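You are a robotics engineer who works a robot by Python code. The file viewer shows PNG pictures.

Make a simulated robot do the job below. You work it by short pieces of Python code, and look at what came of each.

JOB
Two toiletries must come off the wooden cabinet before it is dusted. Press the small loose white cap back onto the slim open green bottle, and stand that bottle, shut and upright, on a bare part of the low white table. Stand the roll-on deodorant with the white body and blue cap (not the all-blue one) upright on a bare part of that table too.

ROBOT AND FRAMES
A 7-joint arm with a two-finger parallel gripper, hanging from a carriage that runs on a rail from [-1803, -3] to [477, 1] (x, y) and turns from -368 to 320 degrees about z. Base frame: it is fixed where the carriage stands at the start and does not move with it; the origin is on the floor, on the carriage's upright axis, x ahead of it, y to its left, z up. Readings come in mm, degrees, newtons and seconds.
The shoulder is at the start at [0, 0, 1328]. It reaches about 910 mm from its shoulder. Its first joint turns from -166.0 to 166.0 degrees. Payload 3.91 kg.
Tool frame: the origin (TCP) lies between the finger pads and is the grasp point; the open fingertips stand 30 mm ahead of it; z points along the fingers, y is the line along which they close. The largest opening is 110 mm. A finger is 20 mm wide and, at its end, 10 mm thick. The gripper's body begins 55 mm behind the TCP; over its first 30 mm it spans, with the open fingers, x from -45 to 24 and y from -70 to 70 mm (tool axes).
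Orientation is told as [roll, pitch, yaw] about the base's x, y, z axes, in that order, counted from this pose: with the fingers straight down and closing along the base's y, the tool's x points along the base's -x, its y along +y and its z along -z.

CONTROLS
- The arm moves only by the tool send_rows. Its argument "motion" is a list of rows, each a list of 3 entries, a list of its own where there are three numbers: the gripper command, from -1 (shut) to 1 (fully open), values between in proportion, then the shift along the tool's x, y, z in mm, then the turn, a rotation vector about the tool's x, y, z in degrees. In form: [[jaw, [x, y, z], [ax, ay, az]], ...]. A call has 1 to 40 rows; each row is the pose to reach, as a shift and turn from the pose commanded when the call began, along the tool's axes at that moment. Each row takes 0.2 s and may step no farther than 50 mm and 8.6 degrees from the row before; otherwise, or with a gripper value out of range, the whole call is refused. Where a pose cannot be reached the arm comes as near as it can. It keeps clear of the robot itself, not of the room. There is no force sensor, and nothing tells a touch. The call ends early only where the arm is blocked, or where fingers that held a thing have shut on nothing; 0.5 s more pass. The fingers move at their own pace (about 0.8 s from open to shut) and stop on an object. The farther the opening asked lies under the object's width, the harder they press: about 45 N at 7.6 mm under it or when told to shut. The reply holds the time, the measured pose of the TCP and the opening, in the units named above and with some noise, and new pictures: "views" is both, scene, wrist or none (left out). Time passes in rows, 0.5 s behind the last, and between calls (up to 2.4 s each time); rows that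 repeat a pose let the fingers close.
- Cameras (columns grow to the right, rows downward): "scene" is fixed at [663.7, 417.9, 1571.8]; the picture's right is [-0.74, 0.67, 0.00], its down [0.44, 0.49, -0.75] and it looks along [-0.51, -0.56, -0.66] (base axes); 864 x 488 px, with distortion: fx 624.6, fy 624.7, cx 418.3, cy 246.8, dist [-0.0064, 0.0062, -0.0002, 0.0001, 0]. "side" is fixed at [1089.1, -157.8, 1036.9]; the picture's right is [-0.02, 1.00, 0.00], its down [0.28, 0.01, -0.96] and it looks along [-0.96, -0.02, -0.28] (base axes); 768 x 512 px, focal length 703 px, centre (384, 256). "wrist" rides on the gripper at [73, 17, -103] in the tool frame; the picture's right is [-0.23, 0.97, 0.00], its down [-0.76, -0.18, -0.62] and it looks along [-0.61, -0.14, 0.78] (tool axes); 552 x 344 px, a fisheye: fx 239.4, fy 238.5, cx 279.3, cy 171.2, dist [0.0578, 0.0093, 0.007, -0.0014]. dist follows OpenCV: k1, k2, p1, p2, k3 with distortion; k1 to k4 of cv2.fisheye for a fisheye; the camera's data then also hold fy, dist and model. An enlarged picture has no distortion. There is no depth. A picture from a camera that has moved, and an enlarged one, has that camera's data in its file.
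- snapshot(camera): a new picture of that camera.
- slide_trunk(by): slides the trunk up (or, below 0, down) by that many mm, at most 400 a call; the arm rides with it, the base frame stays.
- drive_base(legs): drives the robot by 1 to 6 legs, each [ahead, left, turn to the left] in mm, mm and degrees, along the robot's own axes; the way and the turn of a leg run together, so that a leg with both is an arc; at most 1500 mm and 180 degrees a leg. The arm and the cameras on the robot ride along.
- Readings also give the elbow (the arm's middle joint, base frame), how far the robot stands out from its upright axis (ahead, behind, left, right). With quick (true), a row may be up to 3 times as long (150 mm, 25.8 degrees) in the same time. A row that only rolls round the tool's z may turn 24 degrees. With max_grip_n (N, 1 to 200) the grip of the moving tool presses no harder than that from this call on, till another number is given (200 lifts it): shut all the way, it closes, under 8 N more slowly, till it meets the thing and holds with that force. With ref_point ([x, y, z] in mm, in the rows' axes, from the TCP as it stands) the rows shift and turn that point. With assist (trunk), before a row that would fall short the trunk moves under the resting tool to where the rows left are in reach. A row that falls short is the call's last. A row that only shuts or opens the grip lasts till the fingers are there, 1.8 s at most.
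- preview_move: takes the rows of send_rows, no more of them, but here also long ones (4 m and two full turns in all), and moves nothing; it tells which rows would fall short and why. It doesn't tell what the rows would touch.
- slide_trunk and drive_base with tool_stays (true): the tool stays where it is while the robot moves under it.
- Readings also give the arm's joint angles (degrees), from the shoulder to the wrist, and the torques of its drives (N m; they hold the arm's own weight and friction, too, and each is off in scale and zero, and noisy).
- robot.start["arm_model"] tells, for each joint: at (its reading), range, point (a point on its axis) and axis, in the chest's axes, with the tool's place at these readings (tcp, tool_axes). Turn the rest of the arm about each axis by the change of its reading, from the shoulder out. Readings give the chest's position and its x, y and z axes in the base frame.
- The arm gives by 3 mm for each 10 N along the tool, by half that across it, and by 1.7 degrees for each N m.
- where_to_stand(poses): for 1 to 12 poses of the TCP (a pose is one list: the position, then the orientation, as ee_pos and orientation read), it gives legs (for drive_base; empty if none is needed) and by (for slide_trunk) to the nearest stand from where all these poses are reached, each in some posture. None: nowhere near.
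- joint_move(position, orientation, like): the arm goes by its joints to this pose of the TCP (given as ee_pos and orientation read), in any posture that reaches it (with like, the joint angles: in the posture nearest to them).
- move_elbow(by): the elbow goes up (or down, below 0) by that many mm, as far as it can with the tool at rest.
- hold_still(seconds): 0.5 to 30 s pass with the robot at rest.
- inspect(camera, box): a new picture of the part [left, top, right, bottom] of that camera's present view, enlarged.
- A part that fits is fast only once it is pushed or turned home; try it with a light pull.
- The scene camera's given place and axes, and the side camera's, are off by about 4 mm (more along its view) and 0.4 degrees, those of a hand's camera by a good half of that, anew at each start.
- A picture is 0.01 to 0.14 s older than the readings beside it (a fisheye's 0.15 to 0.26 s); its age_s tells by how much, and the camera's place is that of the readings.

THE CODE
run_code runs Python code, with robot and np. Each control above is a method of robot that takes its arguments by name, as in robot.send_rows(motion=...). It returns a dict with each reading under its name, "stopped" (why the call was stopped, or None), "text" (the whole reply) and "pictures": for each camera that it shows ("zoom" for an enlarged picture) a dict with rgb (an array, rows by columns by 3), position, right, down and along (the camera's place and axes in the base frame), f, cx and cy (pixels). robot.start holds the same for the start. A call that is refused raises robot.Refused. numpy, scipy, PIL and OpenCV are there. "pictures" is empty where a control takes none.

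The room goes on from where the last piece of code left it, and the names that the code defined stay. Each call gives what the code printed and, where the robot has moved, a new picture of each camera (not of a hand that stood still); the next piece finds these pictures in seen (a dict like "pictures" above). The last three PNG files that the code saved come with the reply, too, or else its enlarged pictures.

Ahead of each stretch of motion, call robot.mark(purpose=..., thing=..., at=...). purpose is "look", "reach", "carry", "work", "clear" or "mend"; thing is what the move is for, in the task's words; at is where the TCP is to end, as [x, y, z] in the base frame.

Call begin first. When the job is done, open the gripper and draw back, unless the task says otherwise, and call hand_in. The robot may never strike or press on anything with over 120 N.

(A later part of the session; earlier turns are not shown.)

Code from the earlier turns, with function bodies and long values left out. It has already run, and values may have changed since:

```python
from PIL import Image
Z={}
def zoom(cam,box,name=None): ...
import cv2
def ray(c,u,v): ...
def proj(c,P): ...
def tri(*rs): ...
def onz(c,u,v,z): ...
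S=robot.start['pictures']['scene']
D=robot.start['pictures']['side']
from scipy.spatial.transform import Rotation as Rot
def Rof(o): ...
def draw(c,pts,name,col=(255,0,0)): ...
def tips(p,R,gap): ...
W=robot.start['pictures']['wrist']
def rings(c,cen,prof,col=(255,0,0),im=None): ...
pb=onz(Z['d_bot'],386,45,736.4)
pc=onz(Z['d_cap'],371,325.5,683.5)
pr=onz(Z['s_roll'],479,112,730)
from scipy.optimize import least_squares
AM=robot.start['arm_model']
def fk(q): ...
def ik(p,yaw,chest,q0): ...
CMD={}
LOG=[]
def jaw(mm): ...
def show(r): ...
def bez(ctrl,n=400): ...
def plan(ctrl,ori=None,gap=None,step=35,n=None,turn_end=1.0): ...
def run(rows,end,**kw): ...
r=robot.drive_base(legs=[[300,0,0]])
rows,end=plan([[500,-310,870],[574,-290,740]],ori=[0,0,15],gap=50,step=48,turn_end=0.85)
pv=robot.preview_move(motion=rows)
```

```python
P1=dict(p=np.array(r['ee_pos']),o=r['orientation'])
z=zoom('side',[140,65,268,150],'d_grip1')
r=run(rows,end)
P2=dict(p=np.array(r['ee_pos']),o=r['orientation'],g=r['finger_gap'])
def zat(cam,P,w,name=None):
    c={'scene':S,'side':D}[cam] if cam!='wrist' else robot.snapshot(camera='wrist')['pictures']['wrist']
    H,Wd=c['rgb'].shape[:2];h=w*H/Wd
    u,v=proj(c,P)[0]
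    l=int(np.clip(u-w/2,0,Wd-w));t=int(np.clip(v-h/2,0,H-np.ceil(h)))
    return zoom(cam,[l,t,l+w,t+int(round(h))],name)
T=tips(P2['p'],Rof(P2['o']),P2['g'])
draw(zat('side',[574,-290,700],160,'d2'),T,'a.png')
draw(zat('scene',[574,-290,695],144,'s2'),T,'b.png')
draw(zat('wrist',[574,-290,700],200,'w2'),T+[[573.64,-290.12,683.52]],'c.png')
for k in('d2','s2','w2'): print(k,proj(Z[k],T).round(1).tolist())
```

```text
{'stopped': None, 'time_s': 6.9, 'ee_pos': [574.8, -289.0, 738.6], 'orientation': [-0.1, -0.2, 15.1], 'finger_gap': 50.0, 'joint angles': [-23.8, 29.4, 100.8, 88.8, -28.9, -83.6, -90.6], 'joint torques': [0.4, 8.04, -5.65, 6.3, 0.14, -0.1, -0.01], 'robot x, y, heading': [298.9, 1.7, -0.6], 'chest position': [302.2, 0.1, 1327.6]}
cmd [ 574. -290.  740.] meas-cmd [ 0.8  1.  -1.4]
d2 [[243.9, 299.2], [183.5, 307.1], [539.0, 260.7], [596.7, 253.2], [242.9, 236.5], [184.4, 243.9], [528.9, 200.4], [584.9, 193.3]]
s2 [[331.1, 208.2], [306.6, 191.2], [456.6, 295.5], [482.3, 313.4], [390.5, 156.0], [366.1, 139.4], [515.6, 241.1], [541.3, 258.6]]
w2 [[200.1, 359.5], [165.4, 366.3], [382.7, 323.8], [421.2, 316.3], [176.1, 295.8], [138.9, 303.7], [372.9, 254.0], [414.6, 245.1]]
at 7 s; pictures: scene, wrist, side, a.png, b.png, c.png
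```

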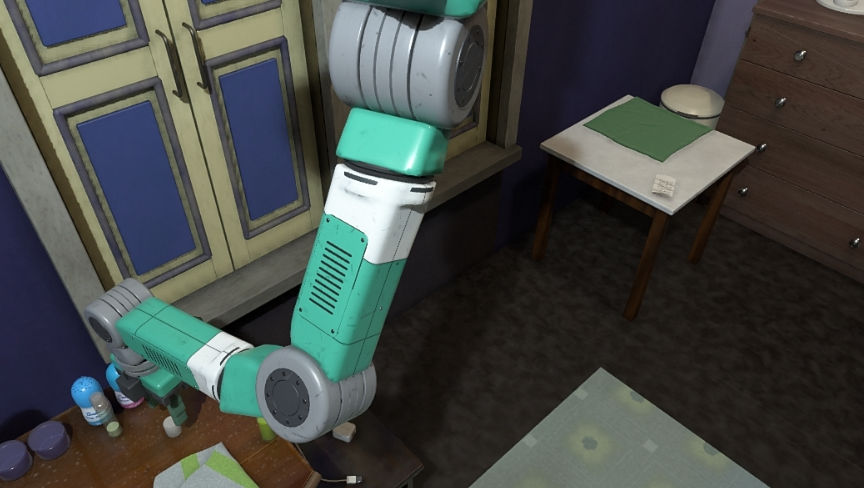

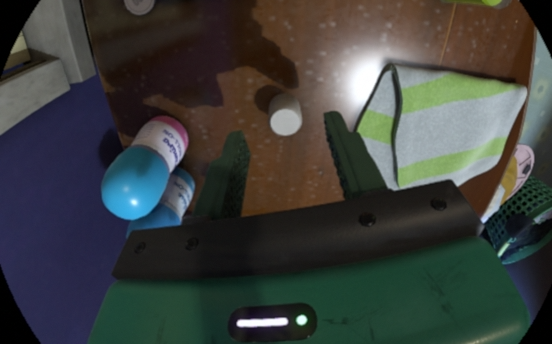

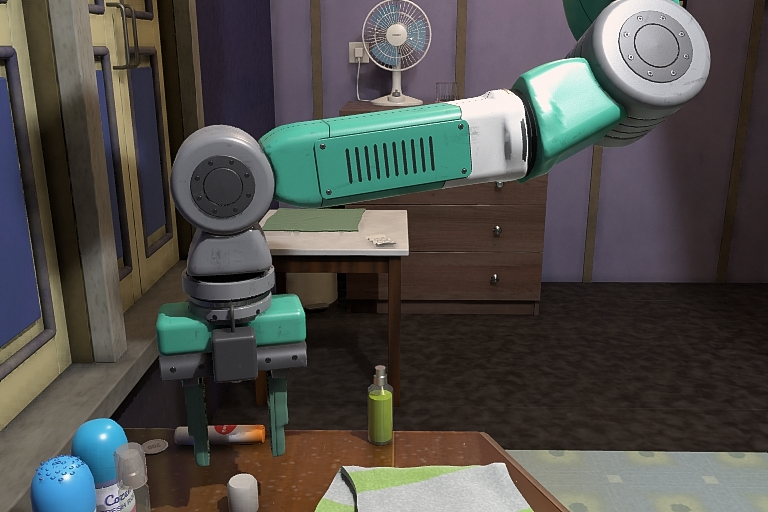

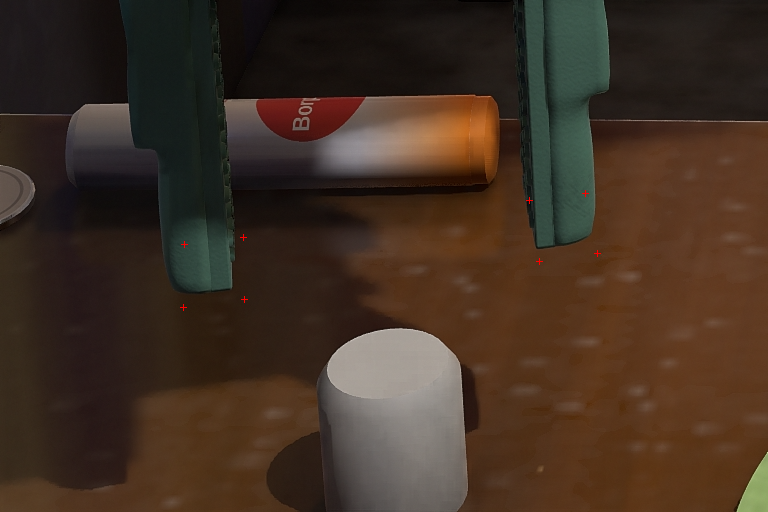

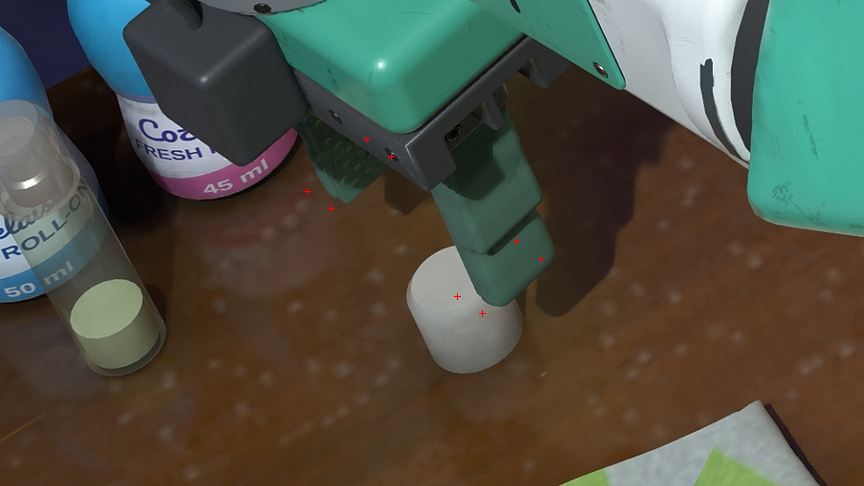

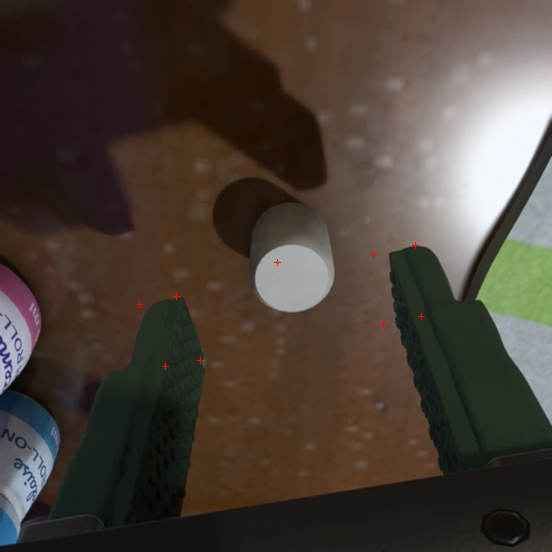

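```python
def boost(c,name,box=None,k=1,g=0.6):
    im=c['rgb'].astype(float)/255
    im=(im**g*255).astype(np.uint8)
    if box is not None:
        l,t,r_,b=box;im=im[t:b,l:r_]
        im=cv2.resize(im,None,fx=k,fy=k,interpolation=cv2.INTER_CUBIC)
        st=20 if k>=2 else 50
        for x in range((l//st+1)*st,r_,st):
            X=int((x-l+.5)*k);cv2.line(im,(X,0),(X,6),(255,255,0),1);cv2.putText(im,str(x),(X-12,18),0,0.35,(255,255,0),1)
        for y in range((t//st+1)*st,b,st):
            Y=int((y-t+.5)*k);cv2.line(im,(0,Y),(6,Y),(255,255,0),1);cv2.putText(im,str(y),(8,Y+4),0,0.35,(255,255,0),1)
    Image.fromarray(im).save(name)
print({a:b for a,b in Z['w2'].items() if a!='rgb'})
print({a:b for a,b in seen['wrist'].items() if a!='rgb'})
Z['w2full']=seen['wrist']
print(r['elbow'])
boost(Z['w2'],'a.png',[130,190,450,400],3)
boost(Z['s2'],'b.png',[280,100,580,390],3)
boost(Z['d2'],'c.png',[140,140,620,420],2)
```

```text
{'position': array([ 498.3, -292.8,  842.5]), 'right': array([-0.04,  1.  , -0.  ]), 'down': array([0.78, 0.03, 0.62]), 'along': array([ 0.62,  0.02, -0.78]), 'f': 592.3, 'cx': 276.7, 'cy': 401.1, 'age_s': 0.241}
{'position': array([ 498.3, -292.8,  842.5]), 'right': array([-0.04,  1.  , -0.  ]), 'down': array([0.78, 0.03, 0.62]), 'along': array([ 0.62,  0.02, -0.78]), 'f': 239.4, 'cx': 279.3, 'cy': 171.2, 'fy': 238.5, 'dist': array([ 0.06,  0.01,  0.01, -0.  ]), 'model': 'fisheye', 'age_s': 0.241}
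[469.9, 33.0, 1018.2]
at 7 s; pictures: a.png, b.png, c.png
```

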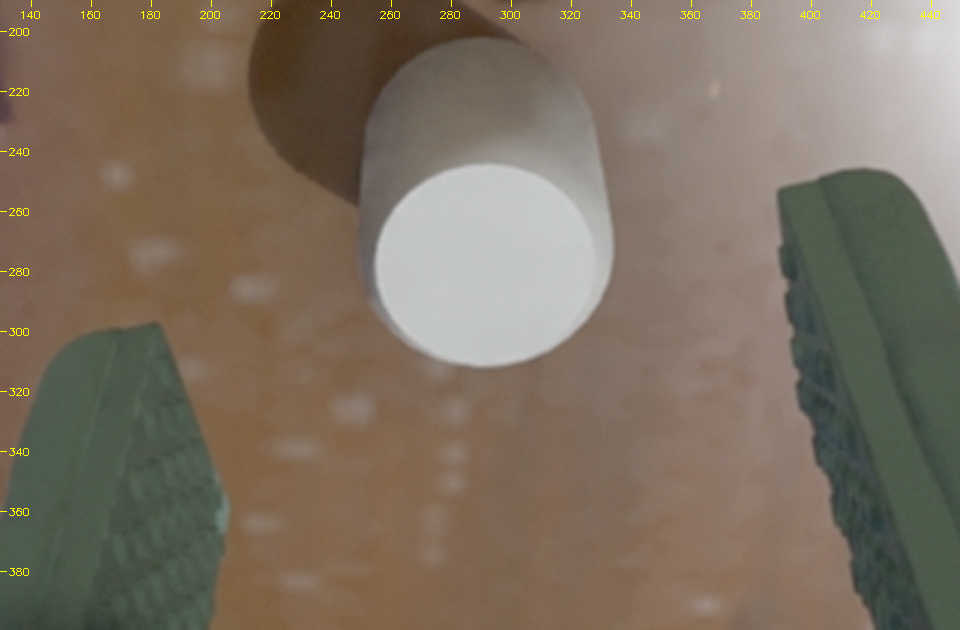

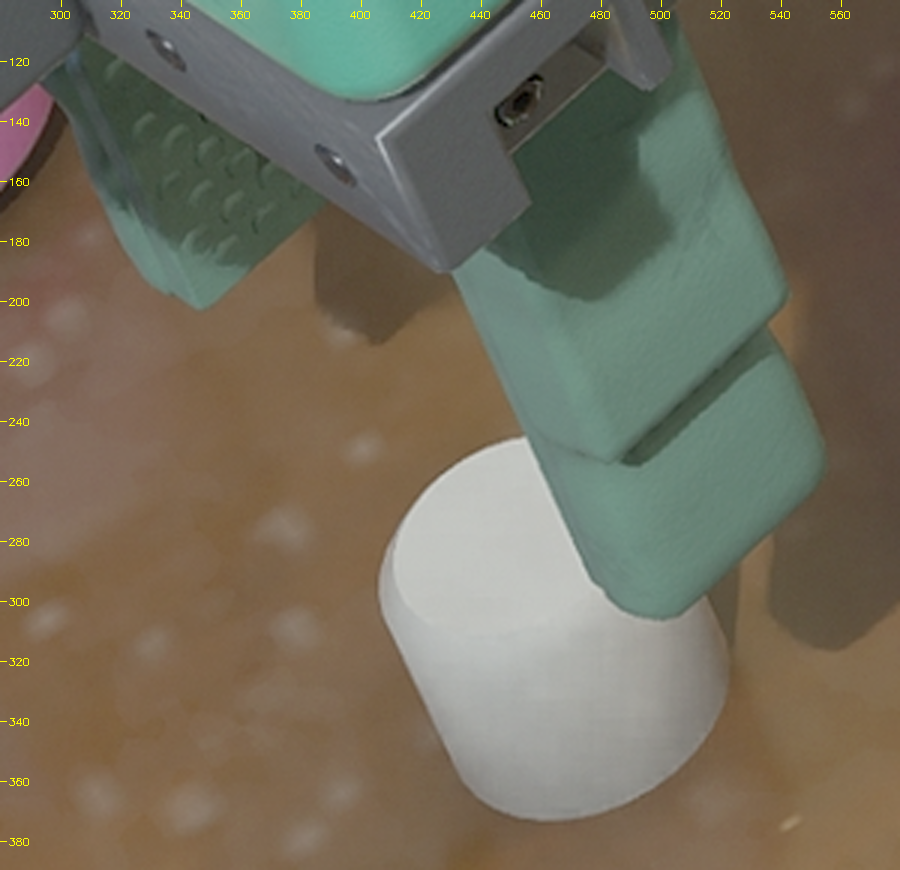

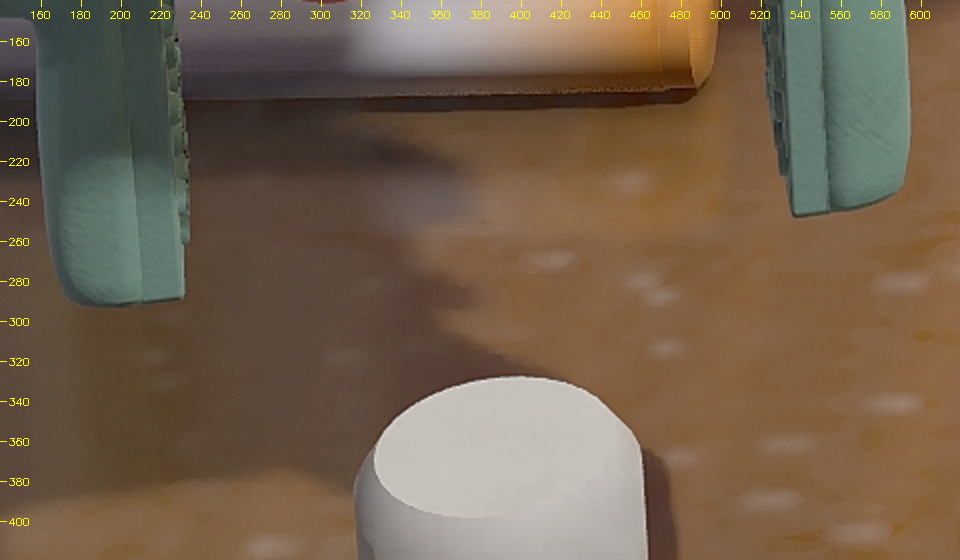

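```python
Z['s_grip0']=dict(Z['s2']);
# intrinsics of the earlier scene enlargement (box 400,25,544,106): retake only for its f,cx,cy
Z['s_grip0']=zoom('scene',[400,25,544,106])
POSE={0:dict(p=np.array(robot.start['ee_pos']),o=robot.start['orientation'],g=110.),2:P2}
def Rc_(c):
    M=np.stack([c['right'],c['down'],c['along']],1);U,_,Vt=np.linalg.svd(M);return U@Vt
# obs: (cam, picture, pose id of wrist cam or None, target, (u,v), sigma)
OBS=[('scene',Z['s_capbot'],None,'cap',(151.5,218),1),('side',Z['d_cap'],None,'cap',(371,325.5),1),('wrist',Z['w2'],2,'cap',(291.5,278.8),1),
('scene',Z['s2'],None,'nick',(543,373.7),1),('side',Z['d_cap'],None,'nick',(562,458),1.5),('wrist',Z['w2'],2,'nick',(367.5,219.3),1),
('scene',Z['s_capbot'],None,'bot',(698.5,136),1),('side',Z['d_bot'],None,'bot',(386,45),1),
('scene',S,None,'coin',(195,362.3),.6),('side',Z['d_roll'],None,'coin',(597,199),2),
('side',Z['d2'],None,(2,-1,-1),(232,288.3),1),('side',Z['d2'],None,(2,-1,1),(536.3,247.8),1),('scene',Z['s2'],None,(2,-1,-1),(346.5,203),1),
('wrist',Z['w2'],2,(2,1,-1),(182.7,296.7),1),('wrist',Z['w2'],2,(2,1,1),(389,252.3),1),('wrist',Z['w2'],2,(2,-1,-1),(205.8,358),2),
('side',Z['d_grip0'],None,(0,-1,-1),(230,449),2),('side',Z['d_grip0'],None,(0,-1,1),(530,449),2),('scene',Z['s_grip0'],None,(0,-1,-1),(290,377),2),('scene',Z['s_grip0'],None,(0,1,-1),(325,362),2),
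('scene',Z['s_table'],None,'clFL',(195,139),1.5),('side',Z['d_table'],None,'clFL',(135,174),1.5),
('scene',Z['s_table'],None,'clFR',(440,251),1.5),('side',Z['d_table'],None,'clFR',(512,176),1.5),
('scene',Z['s_table'],None,'tabFR',(470,403),3),('side',Z['d_table'],None,'tabFR',(705,251),3)]
LM=dict(cap=[574,-290,683],nick=[565,-265,656],bot=[461,-175,736],coin=[481,-398,657],clFL=[-993,-587,500],clFR=[-993,-286,501],tabFR=[-798,-134,496])
CAL={}
def cam_fix(cam,c,pid,cal=None,dp=None):
    cal=CAL if cal is None else cal
    e=cal[cam];R=Rc_(c);pos=np.array(c['position'])+R@e[:3];R=R@Rot.from_rotvec(e[3:],degrees=True).as_matrix()
    if cam=='wrist' and dp is not None and pid is not None:
        d=dp[pid];Q=Rot.from_rotvec(d[3:],degrees=True).as_matrix();p=POSE[pid]['p']
        pos=p+d[:3]+Q@(pos-p);R=Q@R
    c=dict(c);c.update(position=pos,right=R[:,0],down=R[:,1],along=R[:,2]);return c
def BA(verbose=True):
    names=list(LM);pids=list(POSE)
    def unpack(x):
        cal=dict(scene=x[:6],side=x[6:12],wrist=x[12:18]);fg=x[18:21]
        dp={k:x[21+6*i:27+6*i] for i,k in enumerate(pids)};o=21+6*len(pids)
        return cal,fg,dp,{k:x[o+3*i:o+3*i+3] for i,k in enumerate(names)}
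    def tool(pid,dp,v):
        P=POSE[pid];d=dp[pid]
        return P['p']+d[:3]+Rot.from_rotvec(d[3:],degrees=True).as_matrix()@Rof(P['o'])@np.array(v)
    def f(x):
        cal,fg,dp,lm=unpack(x);res=[]
        for cam,c,pid,t,uv,sg in OBS:
            if isinstance(t,str): X=lm[t]
            elif len(t)==2: X=tool(t[0],dp,lm[t[1]])
            else: X=tool(t[0],dp,[t[1]*(9.5+fg[0]),t[2]*(POSE[t[0]]['g']/2+.8+fg[1]),30+fg[2]])
            res+=list((proj(cam_fix(cam,c,pid,cal,dp),X)[0]-uv)/sg)
        res+=list(cal['scene']/[3,3,5,.3,.3,.3])+list(cal['side']/[3,3,5,.3,.3,.3])+list(cal['wrist']/[2,2,3,.2,.2,.2])+list(fg/[1,.5,.3])
        for k in pids: res+=list(dp[k]/[.6,.6,.6,.12,.12,.12])
        return np.array(res)
    x0=np.r_[np.zeros(21+6*len(pids)),np.concatenate([np.array(LM[k],float) for k in names])]
    s=least_squares(f,x0);cal,fg,dp,lm=unpack(s.x);CAL.update(cal);LM.update(lm)
    sd=unpack(np.sqrt(np.diag(np.linalg.inv(s.jac.T@s.jac))))
    if verbose:
        print('cost',s.cost,'res',s.fun[:2*len(OBS)].round(1));print(cal,fg,dp)
        for k in names: print(k,lm[k],'+-',sd[3][k])
    return dp
dp=BA()
print('cap rel TCP',LM['cap']-P2['p']-dp[2][:3])
z=zoom('wrist',[90,105,220,235],'w2roll');boost(z,'a.png',g=0.8)
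```

```text
cost 3.6548602227746483 res [-0.1  0.5  0.2 -0.2 -0.7 -0.1  0.   0.1  0.  -0.1 -0.1 -0.  -0.1 -0.4
  0.2  0.2 -0.1 -0.3  0.1  0.1 -0.4 -0.1 -0.   0.3  0.3 -0.1  0.3 -0.3
  0.2  0.3  0.1  0.3  0.5  0.  -0.4  0.1 -0.4  0.   0.2 -0.3 -0.  -0.1
  0.1  0.1  0.2  0.4 -0.3 -0.3  0.1  0.4 -0.2 -0.2]
{'scene': array([-1.11, -1.09, -1.36, -0.05, -0.14, -0.02]), 'side': array([ 1.78,  2.07, -1.14,  0.04, -0.01,  0.12]), 'wrist': array([-2.42,  0.06,  1.62,  0.  , -0.11,  0.  ])} [ 0.16  0.06 -0.02] {0: array([-0.01,  0.08, -0.07,  0.01, -0.  ,  0.  ]), 2: array([-0.05, -0.11,  0.1 , -0.01,  0.01,  0.02])}
cap [ 578.07 -288.85  685.65] +- [0.63 0.6  0.7 ]
nick [ 570.22 -264.52  658.66] +- [0.64 0.62 0.75]
bot [ 465.13 -174.89  737.62] +- [0.74 0.65 0.76]
coin [ 485.65 -396.95  660.26] +- [1.3  0.92 1.1 ]
clFL [-976.88 -583.41  506.38] +- [6.79 3.05 3.12]
clFR [-979.28 -284.38  505.72] +- [6.67 2.35 3.26]
tabFR [-786.89 -133.66  499.76] +- [7.84 2.51 4.19]
cap rel TCP [  3.33   0.25 -53.04]
at 7 s; pictures: a.png
```

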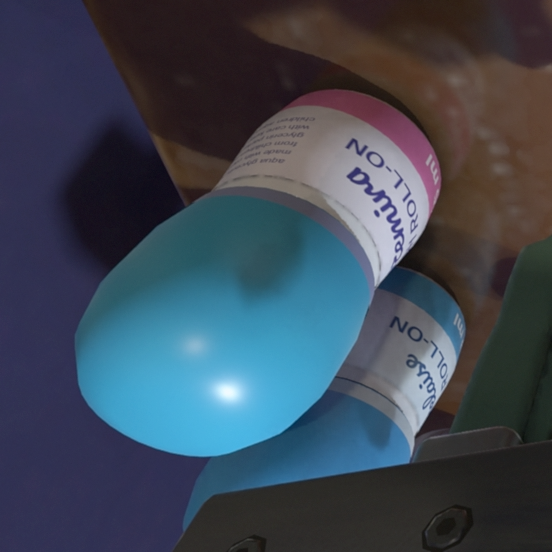

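```python
boost(Z['s_roll'],'a.png',[220,130,640,420],2,0.55)
boost(Z['w2roll'],'b.png',[200,80,500,480],2,0.6)
im=rings(cam_fix('wrist',Z['w2'],2,dp=dp),LM['cap'],[(685.65,10.3),(682.7,12.4),(658.5,12.4)])
im2=rings(cam_fix('scene',Z['s_capbot'],None),LM['cap'],[(685.65,10.3),(682.7,12.4),(658.5,12.4)])
im2=rings(cam_fix('scene',Z['s_capbot'],None),LM['bot'],[(737.6,4.9),(728.7,6.4),(714.2,12.3),(660,12.3)],im=im2)
Image.fromarray(np.concatenate([im[:486,150:450],im2],1)).save('c.png')
```

```text
at 7 s; pictures: a.png, b.png, c.png
```

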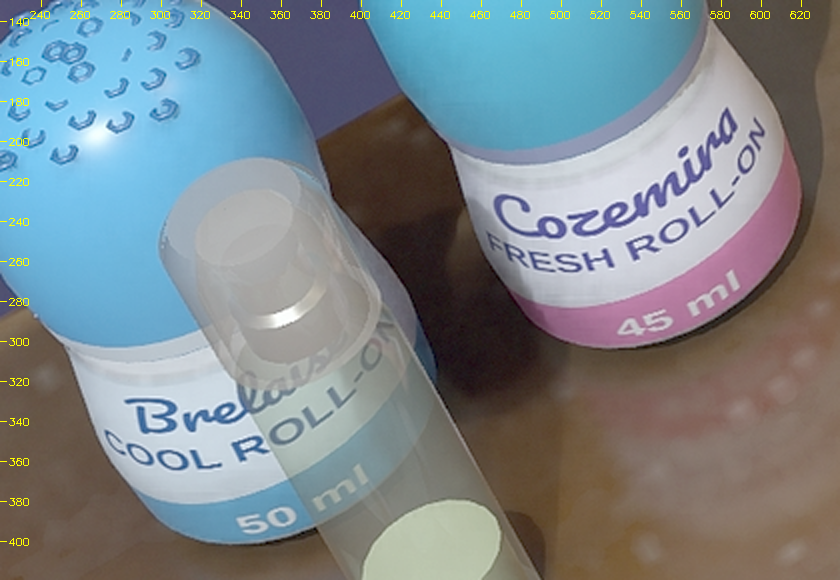

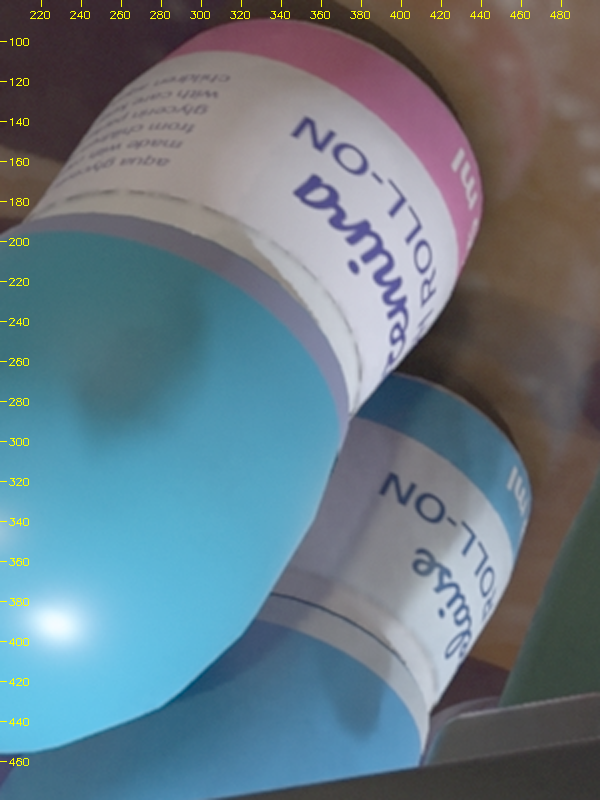

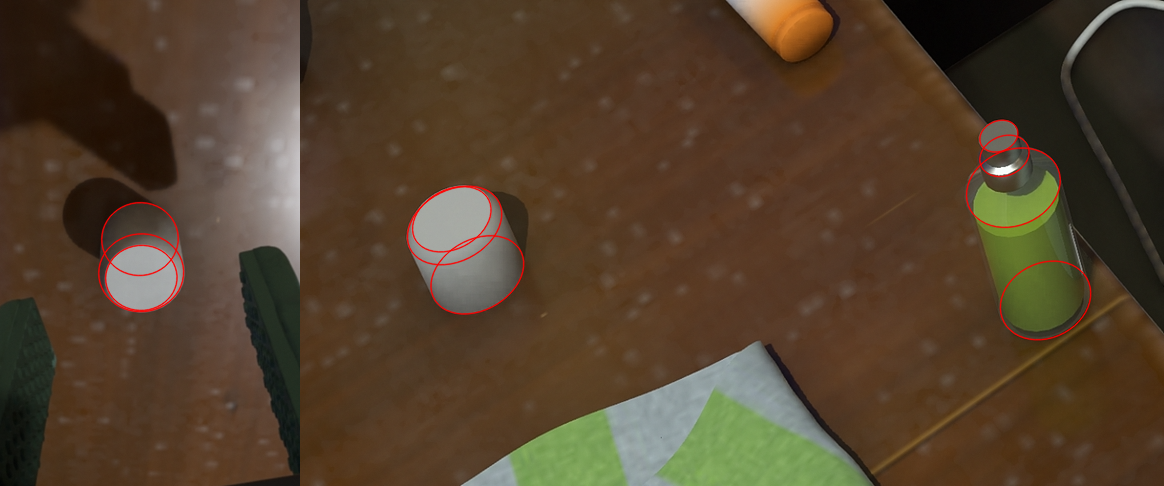

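```python
OFF=np.array([0.75,0.9,-1.3])
robot.mark(purpose='reach',thing='small loose white cap',at=[578,-289,695])
tgt=np.array([LM['cap'][0],LM['cap'][1],695.])-OFF
rows,end=plan([tgt+[0,0,25],tgt],gap=40,step=18)
rows+= [[-1,rows[-1][1],rows[-1][2]]]
end['g']=0
r=run(rows,end,max_grip_n=40)
P3=dict(p=np.array(r['ee_pos']),o=r['orientation'],g=r['finger_gap'])
T=tips(P3['p'],Rof(P3['o']),P3['g'])
prof=[(685.65,10.3),(658.5,12.4)]
for cam,w,n,f in(('side',128,'d3','a.png'),('scene',144,'s3','b.png'),('wrist',130,'w3','c.png')):
    z=zat(cam,[578,-289,675],w,n);Image.fromarray(rings(cam_fix(cam,z,None),LM['cap'],prof)).save(f)
```

```text
{'stopped': None, 'time_s': 8.8, 'ee_pos': [578.9, -288.9, 696.8], 'orientation': [0.0, -0.2, 15.1], 'finger_gap': 23.2, 'joint angles': [-20.1, 27.7, 98.5, 80.0, -28.0, -77.2, -88.2], 'joint torques': [0.56, 7.79, -5.31, 6.44, 0.09, -0.2, 0.01], 'robot x, y, heading': [298.9, 1.7, -0.6], 'chest position': [302.2, 0.1, 1327.6]}
cmd [ 577.32 -289.75  696.3 ] meas-cmd [1.58 0.85 0.5 ]
at 9 s; pictures: scene, wrist, side, a.png, b.png, c.png
```

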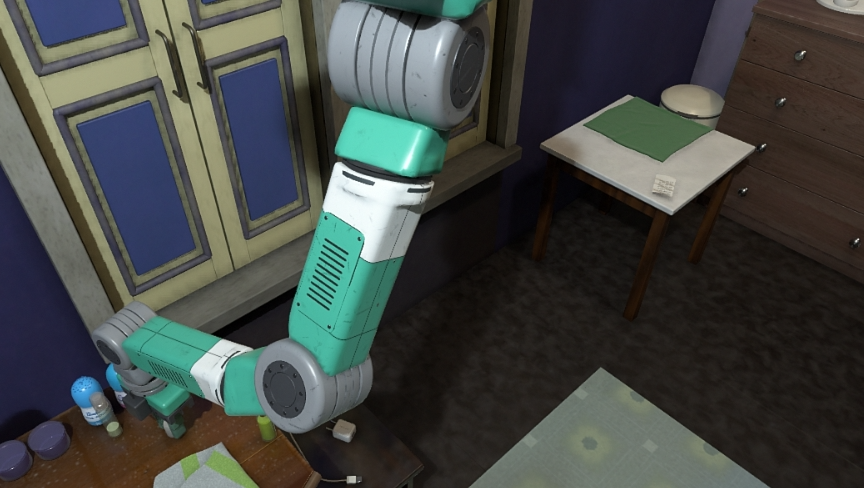

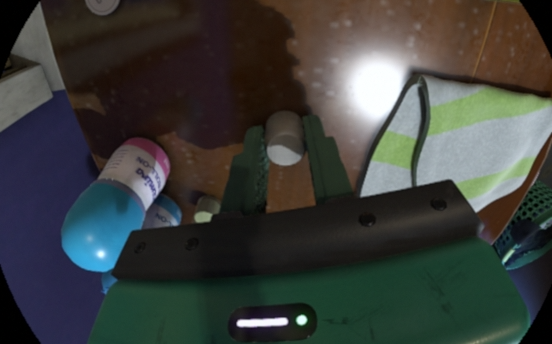

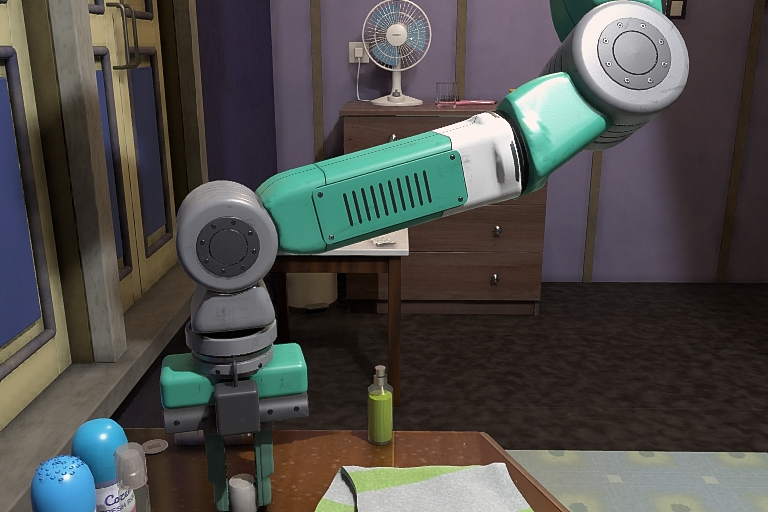

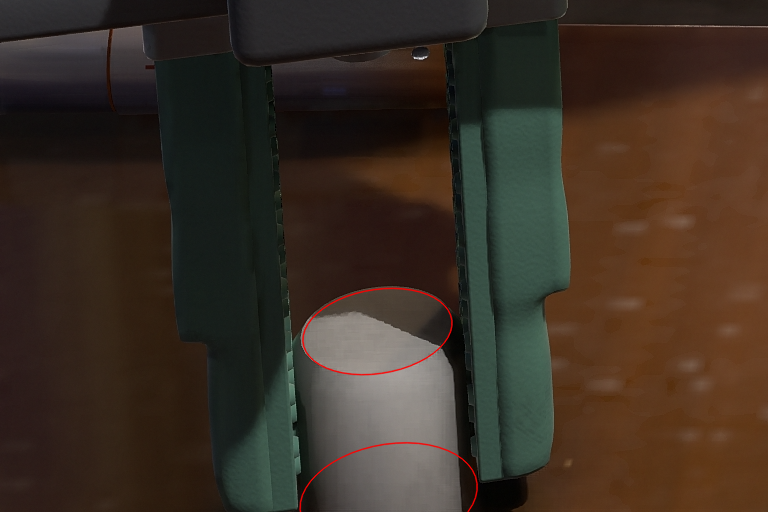

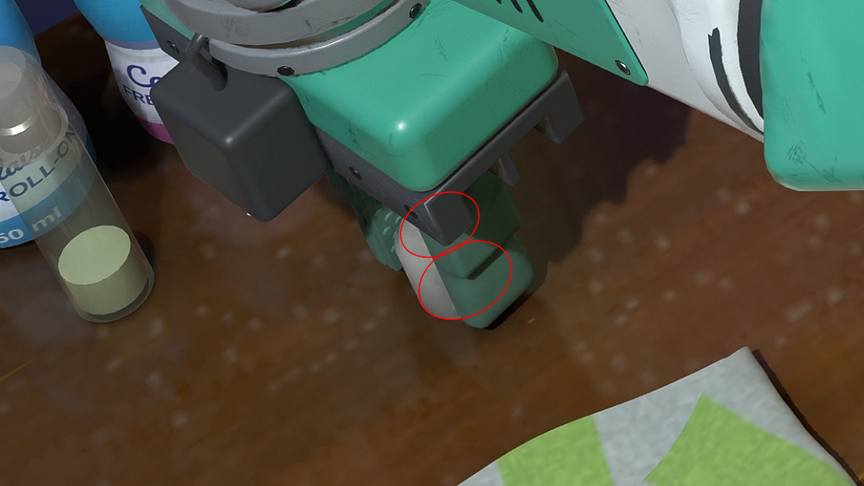

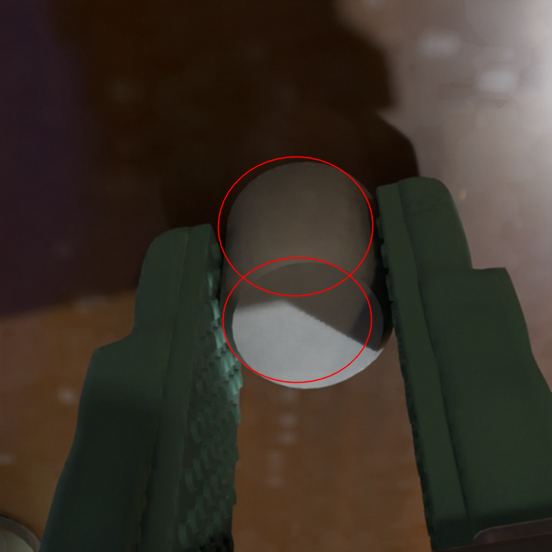

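```python
for P,c in((POSE[0],W),(P2,Z['w2']),(P3,Z['w3'])):
    R=Rof(P['o']);print(R.T@(c['position']-P['p']),(R.T@Rc_(c)).round(4).tolist(),c['f'],c['cx'],c['cy'])
c=cam_fix('wrist',Z['w2'],2,dp=dp)
Rt=Rot.from_rotvec(dp[2][3:],degrees=True).as_matrix()@Rof(P2['o']);pt=P2['p']+dp[2][:3]
WT=dict(p=Rt.T@(c['position']-pt),R=Rt.T@Rc_(c));print(WT)
def wcam(c,p=np.zeros(3),R=np.eye(3)):
    c=dict(c);M=R@WT['R'];c.update(position=p+R@WT['p'],right=M[:,0],down=M[:,1],along=M[:,2]);return c
R3=Rof(P3['o']);capT=R3.T@(LM['cap']-P3['p']);print('cap top in tool',capT)
print('from wrist',onz(wcam(Z['w3']),307.5,325.5,capT[2]))
im=rings(wcam(Z['w3'],P3['p'],R3),LM['cap'],prof,im=(255*(Z['w3']['rgb']/255.)**.6).astype(np.uint8))
Image.fromarray(cv2.resize(im[130:420,170:440],None,fx=3,fy=3,interpolation=cv2.INTER_CUBIC)).save('a.png')
def pads(p,R,g): return [p+R@[sx*9.66,sy*(g/2+.86),30] for sx in(-1,1) for sy in(-1,1)]
print(proj(wcam(Z['w3']),pads(np.zeros(3),np.eye(3),23.2)))
print(proj(cam_fix('side',Z['d3'],None),pads(P3['p'],R3,23.2)))
print(proj(cam_fix('scene',Z['s3'],None),pads(P3['p'],R3,23.2)))
boost(Z['d3'],'b.png',[260,270,580,512],3)
z=zoom('scene',[0,400,144,481]);boost(z,'c.png',g=.8)
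```

```text
[  73.93   17.37 -102.2 ] [[-0.2247, -0.7628, -0.6064], [0.9744, -0.1759, -0.1398], [0.0, -0.6223, 0.7828]] 239.4 279.3 171.2
[  74.49   16.08 -104.19] [[-0.2259, -0.7642, -0.6042], [0.9742, -0.1773, -0.1399], [-0.0002, -0.6202, 0.7845]] 592.3 276.7 401.1
[  73.61   17.99 -103.26] [[-0.227, -0.7637, -0.6044], [0.9739, -0.1771, -0.142], [0.0014, -0.6208, 0.784]] 969.8 281.6 411.6
{'p': array([  74.  ,   13.48, -102.95]), 'R': array([[-0.23, -0.76, -0.6 ],
       [ 0.97, -0.18, -0.14],
       [ 0.  , -0.62,  0.78]])}
cap top in tool [ 0.83  0.26 11.14]
from wrist [ 0.37 -0.12 11.14]
[[244.34 326.5 ]
 [395.38 296.91]
 [212.4  222.22]
 [374.95 187.65]]
[[295.84 504.37]
 [477.28 477.52]
 [291.66 422.43]
 [467.78 397.13]]
[[395.78 268.84]
 [456.84 312.1 ]
 [451.15 218.16]
 [512.03 260.4 ]]
at 9 s; pictures: a.png, b.png, c.png
```

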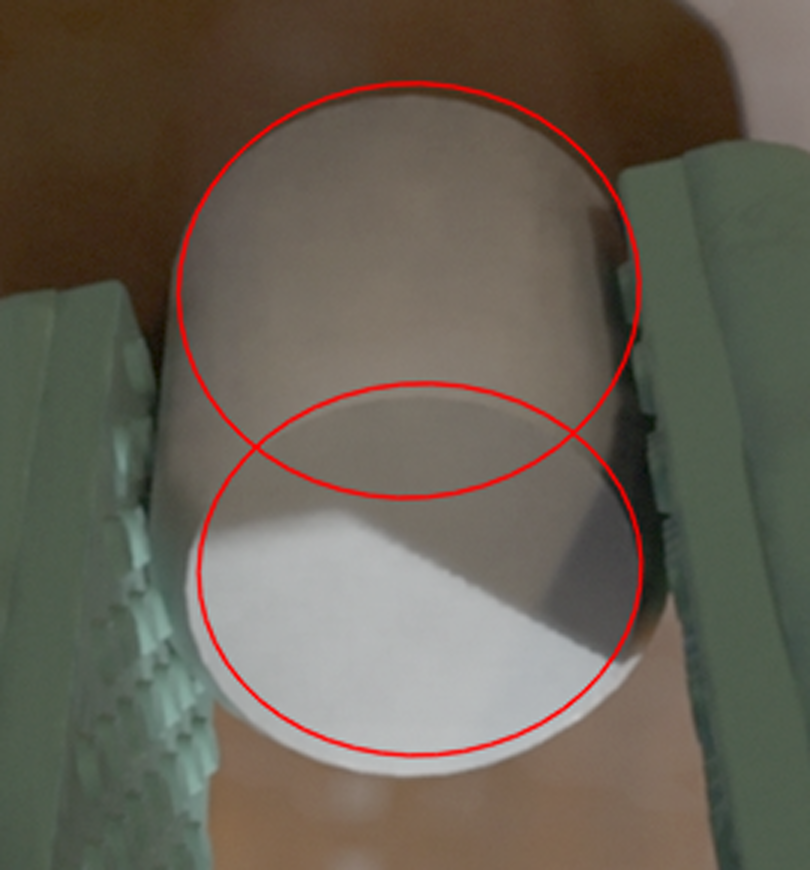

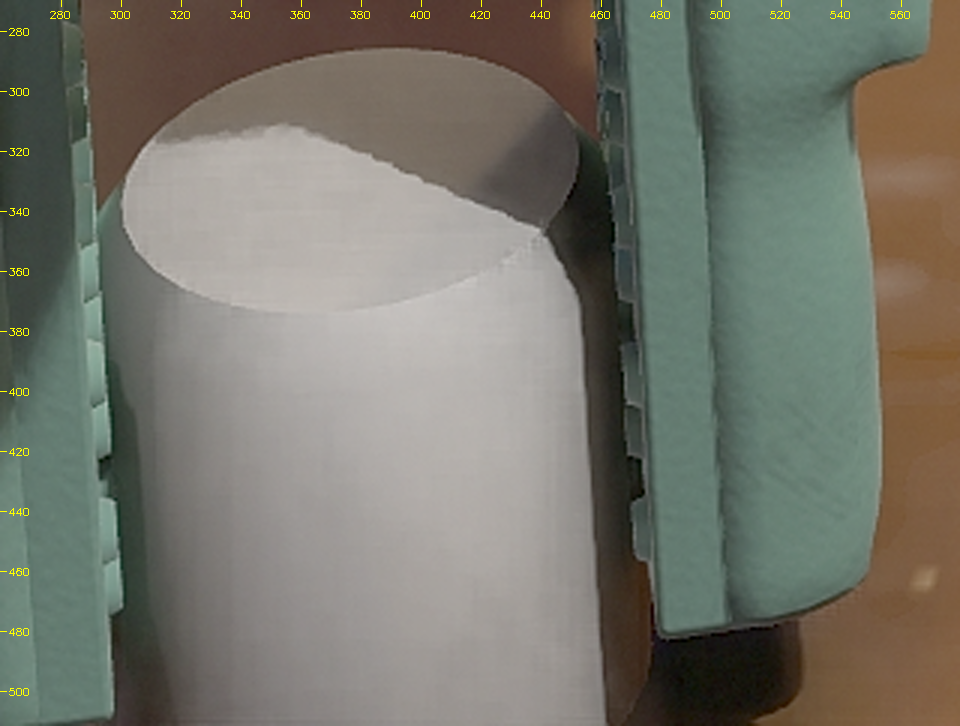

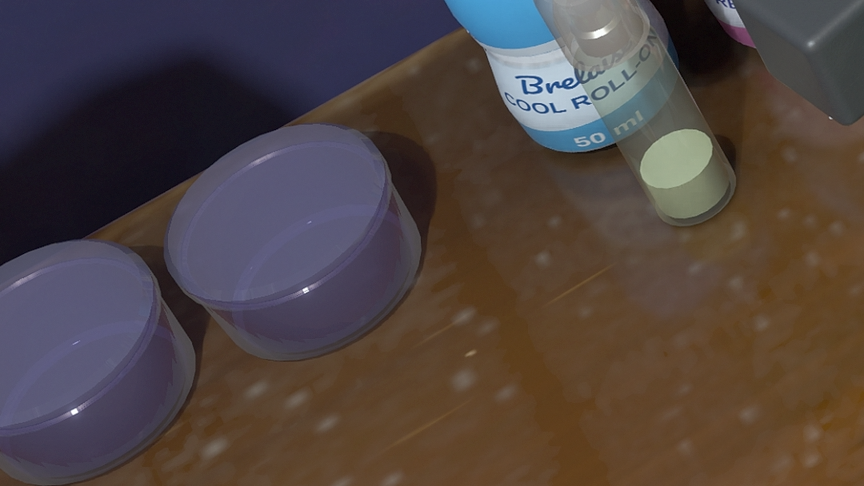

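```python
OFF=np.array([1.0,0.9,-0.5])
robot.mark(purpose='carry',thing='small loose white cap',at=[465,-175,755])
tgt=np.array([LM['bot'][0],LM['bot'][1],806.])-OFF
rows,end=plan([CMD['p']+[0,0,110],tgt+[20,-20,30],tgt],step=32)
r=run(rows,end)
P4=dict(p=np.array(r['ee_pos']),o=r['orientation'],g=r['finger_gap'])
bprof=[(737.6,4.9),(728.7,6.4),(714.2,12.3),(660,12.3)]
def trings(c,p,R,cen,prof,col=(0,255,255),im=None):
    if im is None: im=np.ascontiguousarray(c['rgb']).copy()
    a=np.linspace(0,2*np.pi,49)
    for z,r_ in prof:
        P=np.stack([cen[0]+r_*np.cos(a),cen[1]+r_*np.sin(a),np.full_like(a,z)],1)@R.T+p
        cv2.polylines(im,[np.round(proj(c,P)*16).astype(np.int32)],True,col,1,cv2.LINE_AA,4)
    return im
def gam(c,g=.7): return (255*(c['rgb']/255.)**g).astype(np.uint8)
cprof=[(10.6,10.3),(37.8,12.4)]
def look(P,tag,zc=745,ww=130,ov=True):
    R=Rof(P['o'])
    for cam,w,n,f in(('side',160,'d','a.png'),('scene',144,'s','b.png'),('wrist',ww,'w','c.png')):
        z=zat(cam,[465,-175,zc],w,n+tag);c=wcam(z,P['p'],R) if cam=='wrist' else cam_fix(cam,z,None)
        im=gam(z)
        if ov: im=trings(c,P['p'],R,[0.4,0],cprof,im=rings(c,LM['bot'],bprof,im=im))
        Image.fromarray(im).save(f)
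look(P4,'4',755)
```

```text
{'stopped': None, 'time_s': 11.6, 'ee_pos': [466.2, -176.4, 807.3], 'orientation': [0.0, -0.2, 15.1], 'finger_gap': 23.0, 'joint angles': [-56.5, 42.3, 137.5, 123.4, -27.0, -89.6, -104.6], 'joint torques': [0.75, 5.91, -5.54, 6.58, 0.03, -0.19, -0.03], 'robot x, y, heading': [298.9, 1.7, -0.6], 'chest position': [302.2, 0.1, 1328.1]}
cmd [ 464.13 -175.79  806.5 ] meas-cmd [ 2.07 -0.61  0.8 ]
at 12 s; pictures: scene, wrist, side, a.png, b.png, c.png
```

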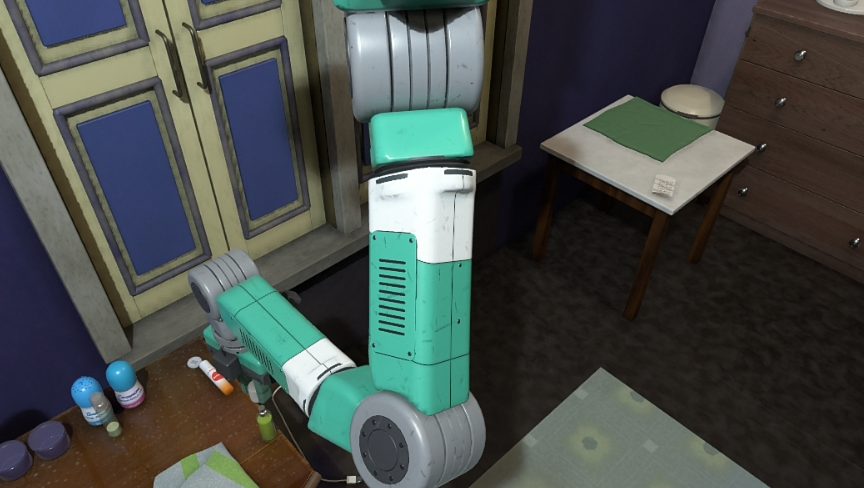

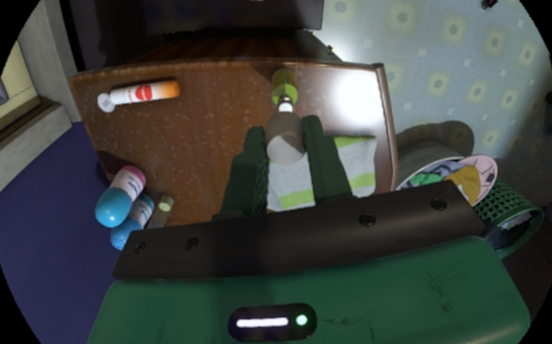

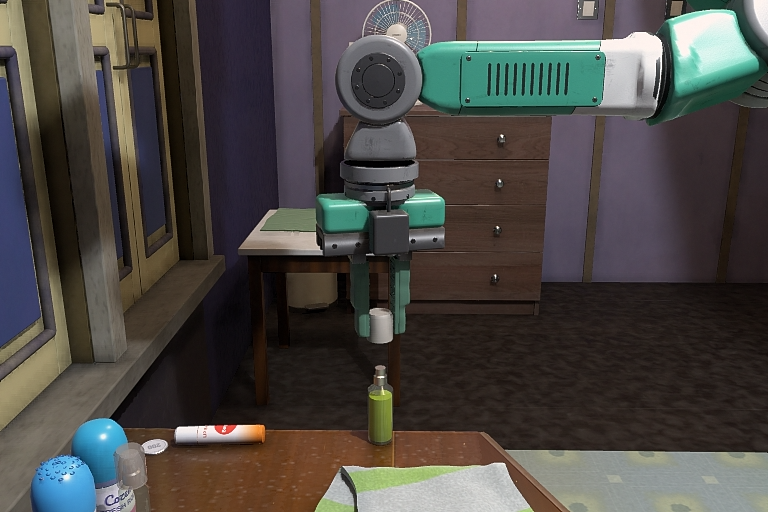

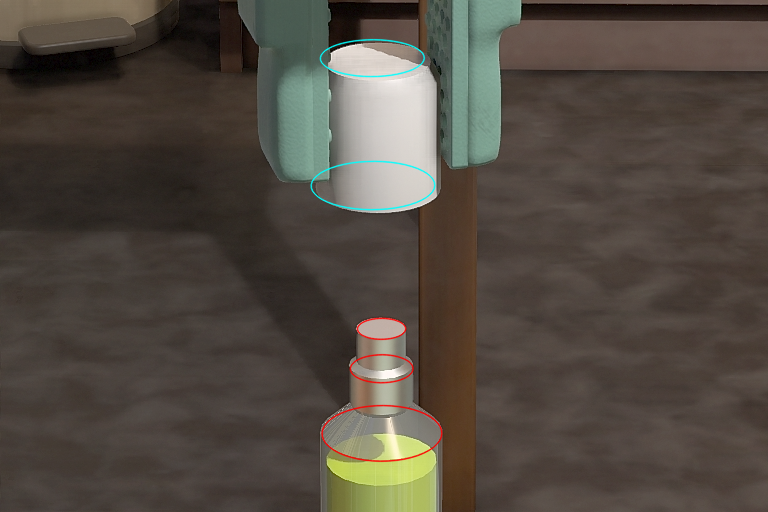

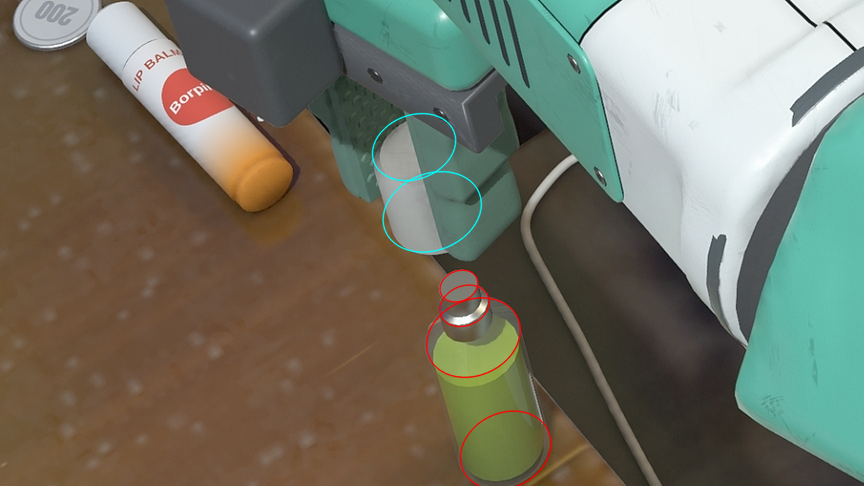

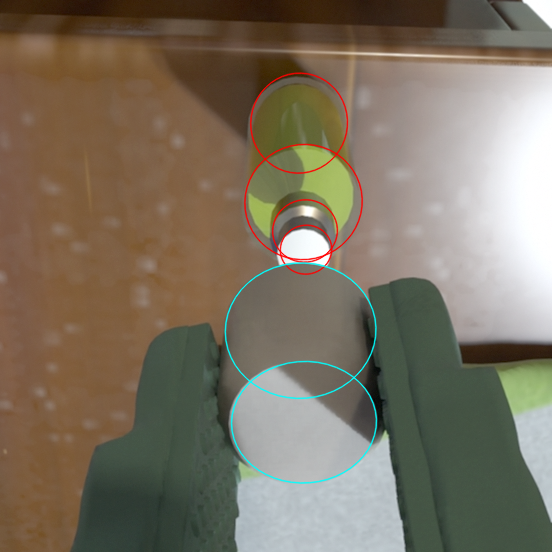

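```python
def crop(im,box,k):
    l,t,r_,b=box;return cv2.resize(im[t:b,l:r_],None,fx=k,fy=k,interpolation=cv2.INTER_CUBIC)
def sub(c,box,k,g=.7):
    l,t,r_,b=box;c=dict(c);c['rgb']=crop(gam(c,g),box,k);c['f']*=k;c['cx']=(c['cx']-l+.5)*k-.5;c['cy']=(c['cy']-t+.5)*k-.5;return c
def ov(c,p,R,g,name,bot=None,cp=None):
    im=trings(c,p,R,[0.4,0],cp or cprof,im=rings(c,LM['bot'] if bot is None else bot,bprof))
    for u,v in proj(c,pads(p,R,g)): cv2.drawMarker(im,(int(round(u)),int(round(v))),(255,255,0),cv2.MARKER_CROSS,7,1)
    Image.fromarray(im).save(name)
p=np.array([465.6,-175.4,806.7]);R=Rof([0,-0.2,15.1])
ov(sub(cam_fix('side',Z['d4'],None),[250,20,510,400],2.5),p,R,23.1,'a.png')
ov(sub(cam_fix('scene',Z['s4'],None),[310,100,560,350],3.5),p,R,23.1,'b.png')
ov(sub(wcam(Z['w4'],p,R),[190,60,420,360],3),p,R,23.1,'c.png')
```

```text
at 12 s; pictures: a.png, b.png, c.png
```

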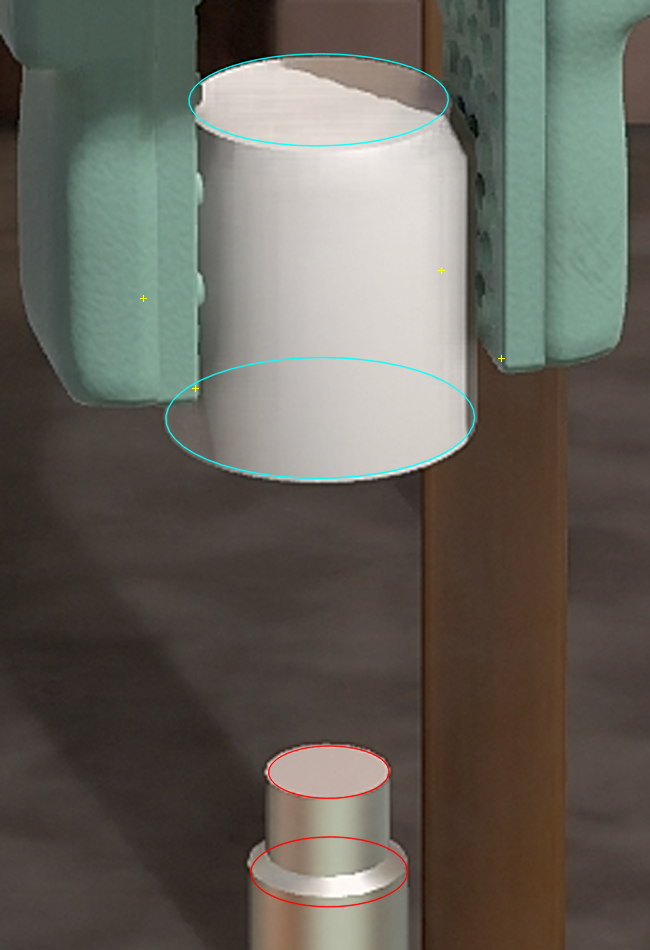

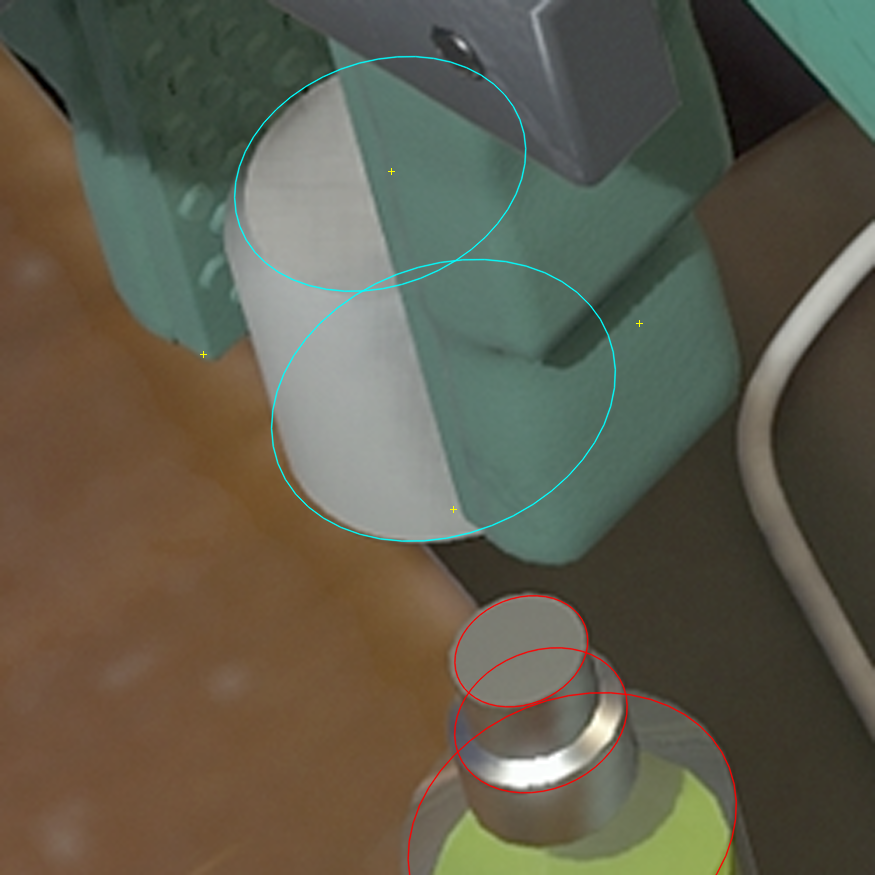

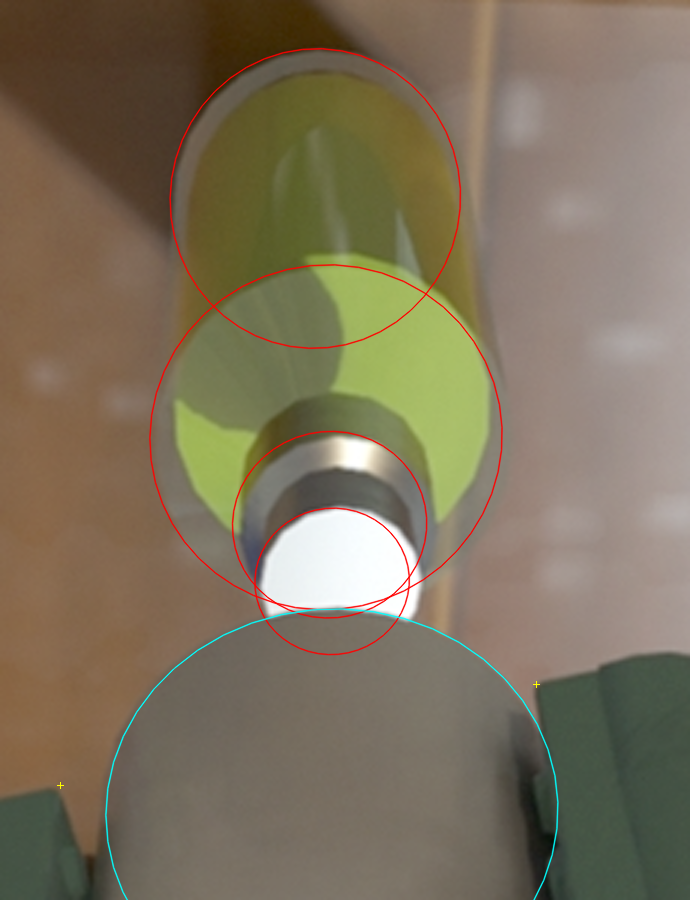

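```python
tgt=np.array([CMD['p'][0]+0.2,CMD['p'][1]+0.6,770.])
rows,end=plan([tgt+[0,0,25],tgt],step=12)
r=run(rows,end)
P5=dict(p=np.array(r['ee_pos']),o=r['orientation'],g=r['finger_gap'])
def check(tag,p,o,g=23.1):
    R=Rof(o)
    for cam,w,n in(('side',128,'d'),('scene',144,'s'),('wrist',110,'w')):
        if n+tag not in Z: zat(cam,[465,-175,715 if cam!='wrist' else 725],w,n+tag)
    ov(sub(cam_fix('side',Z['d'+tag],None),[220,0,550,512],1.8),p,R,g,'a.png')
    ov(sub(cam_fix('scene',Z['s'+tag],None),[290,90,560,420],2.5),p,R,g,'b.png')
    ov(sub(wcam(Z['w'+tag],p,R),[130,60,430,460],2),p,R,g,'c.png')
check('5',np.array([465.5,-174.8,769.7]),[0,-0.2,15.1])
```

```text
{'stopped': None, 'time_s': 13.0, 'ee_pos': [465.3, -175.0, 769.6], 'orientation': [0.0, -0.2, 15.1], 'finger_gap': 23.0, 'joint angles': [-56.2, 41.3, 139.5, 117.6, -25.5, -84.4, -103.8], 'joint torques': [-0.36, 5.52, -4.83, 6.95, 0.13, -0.05, -0.09], 'robot x, y, heading': [298.9, 1.7, -0.6], 'chest position': [302.2, 0.1, 1328.1]}
cmd [ 464.33 -175.19  770.  ] meas-cmd [ 0.97  0.19 -0.4 ]
at 13 s; pictures: scene, wrist, side, a.png, b.png, c.png
```

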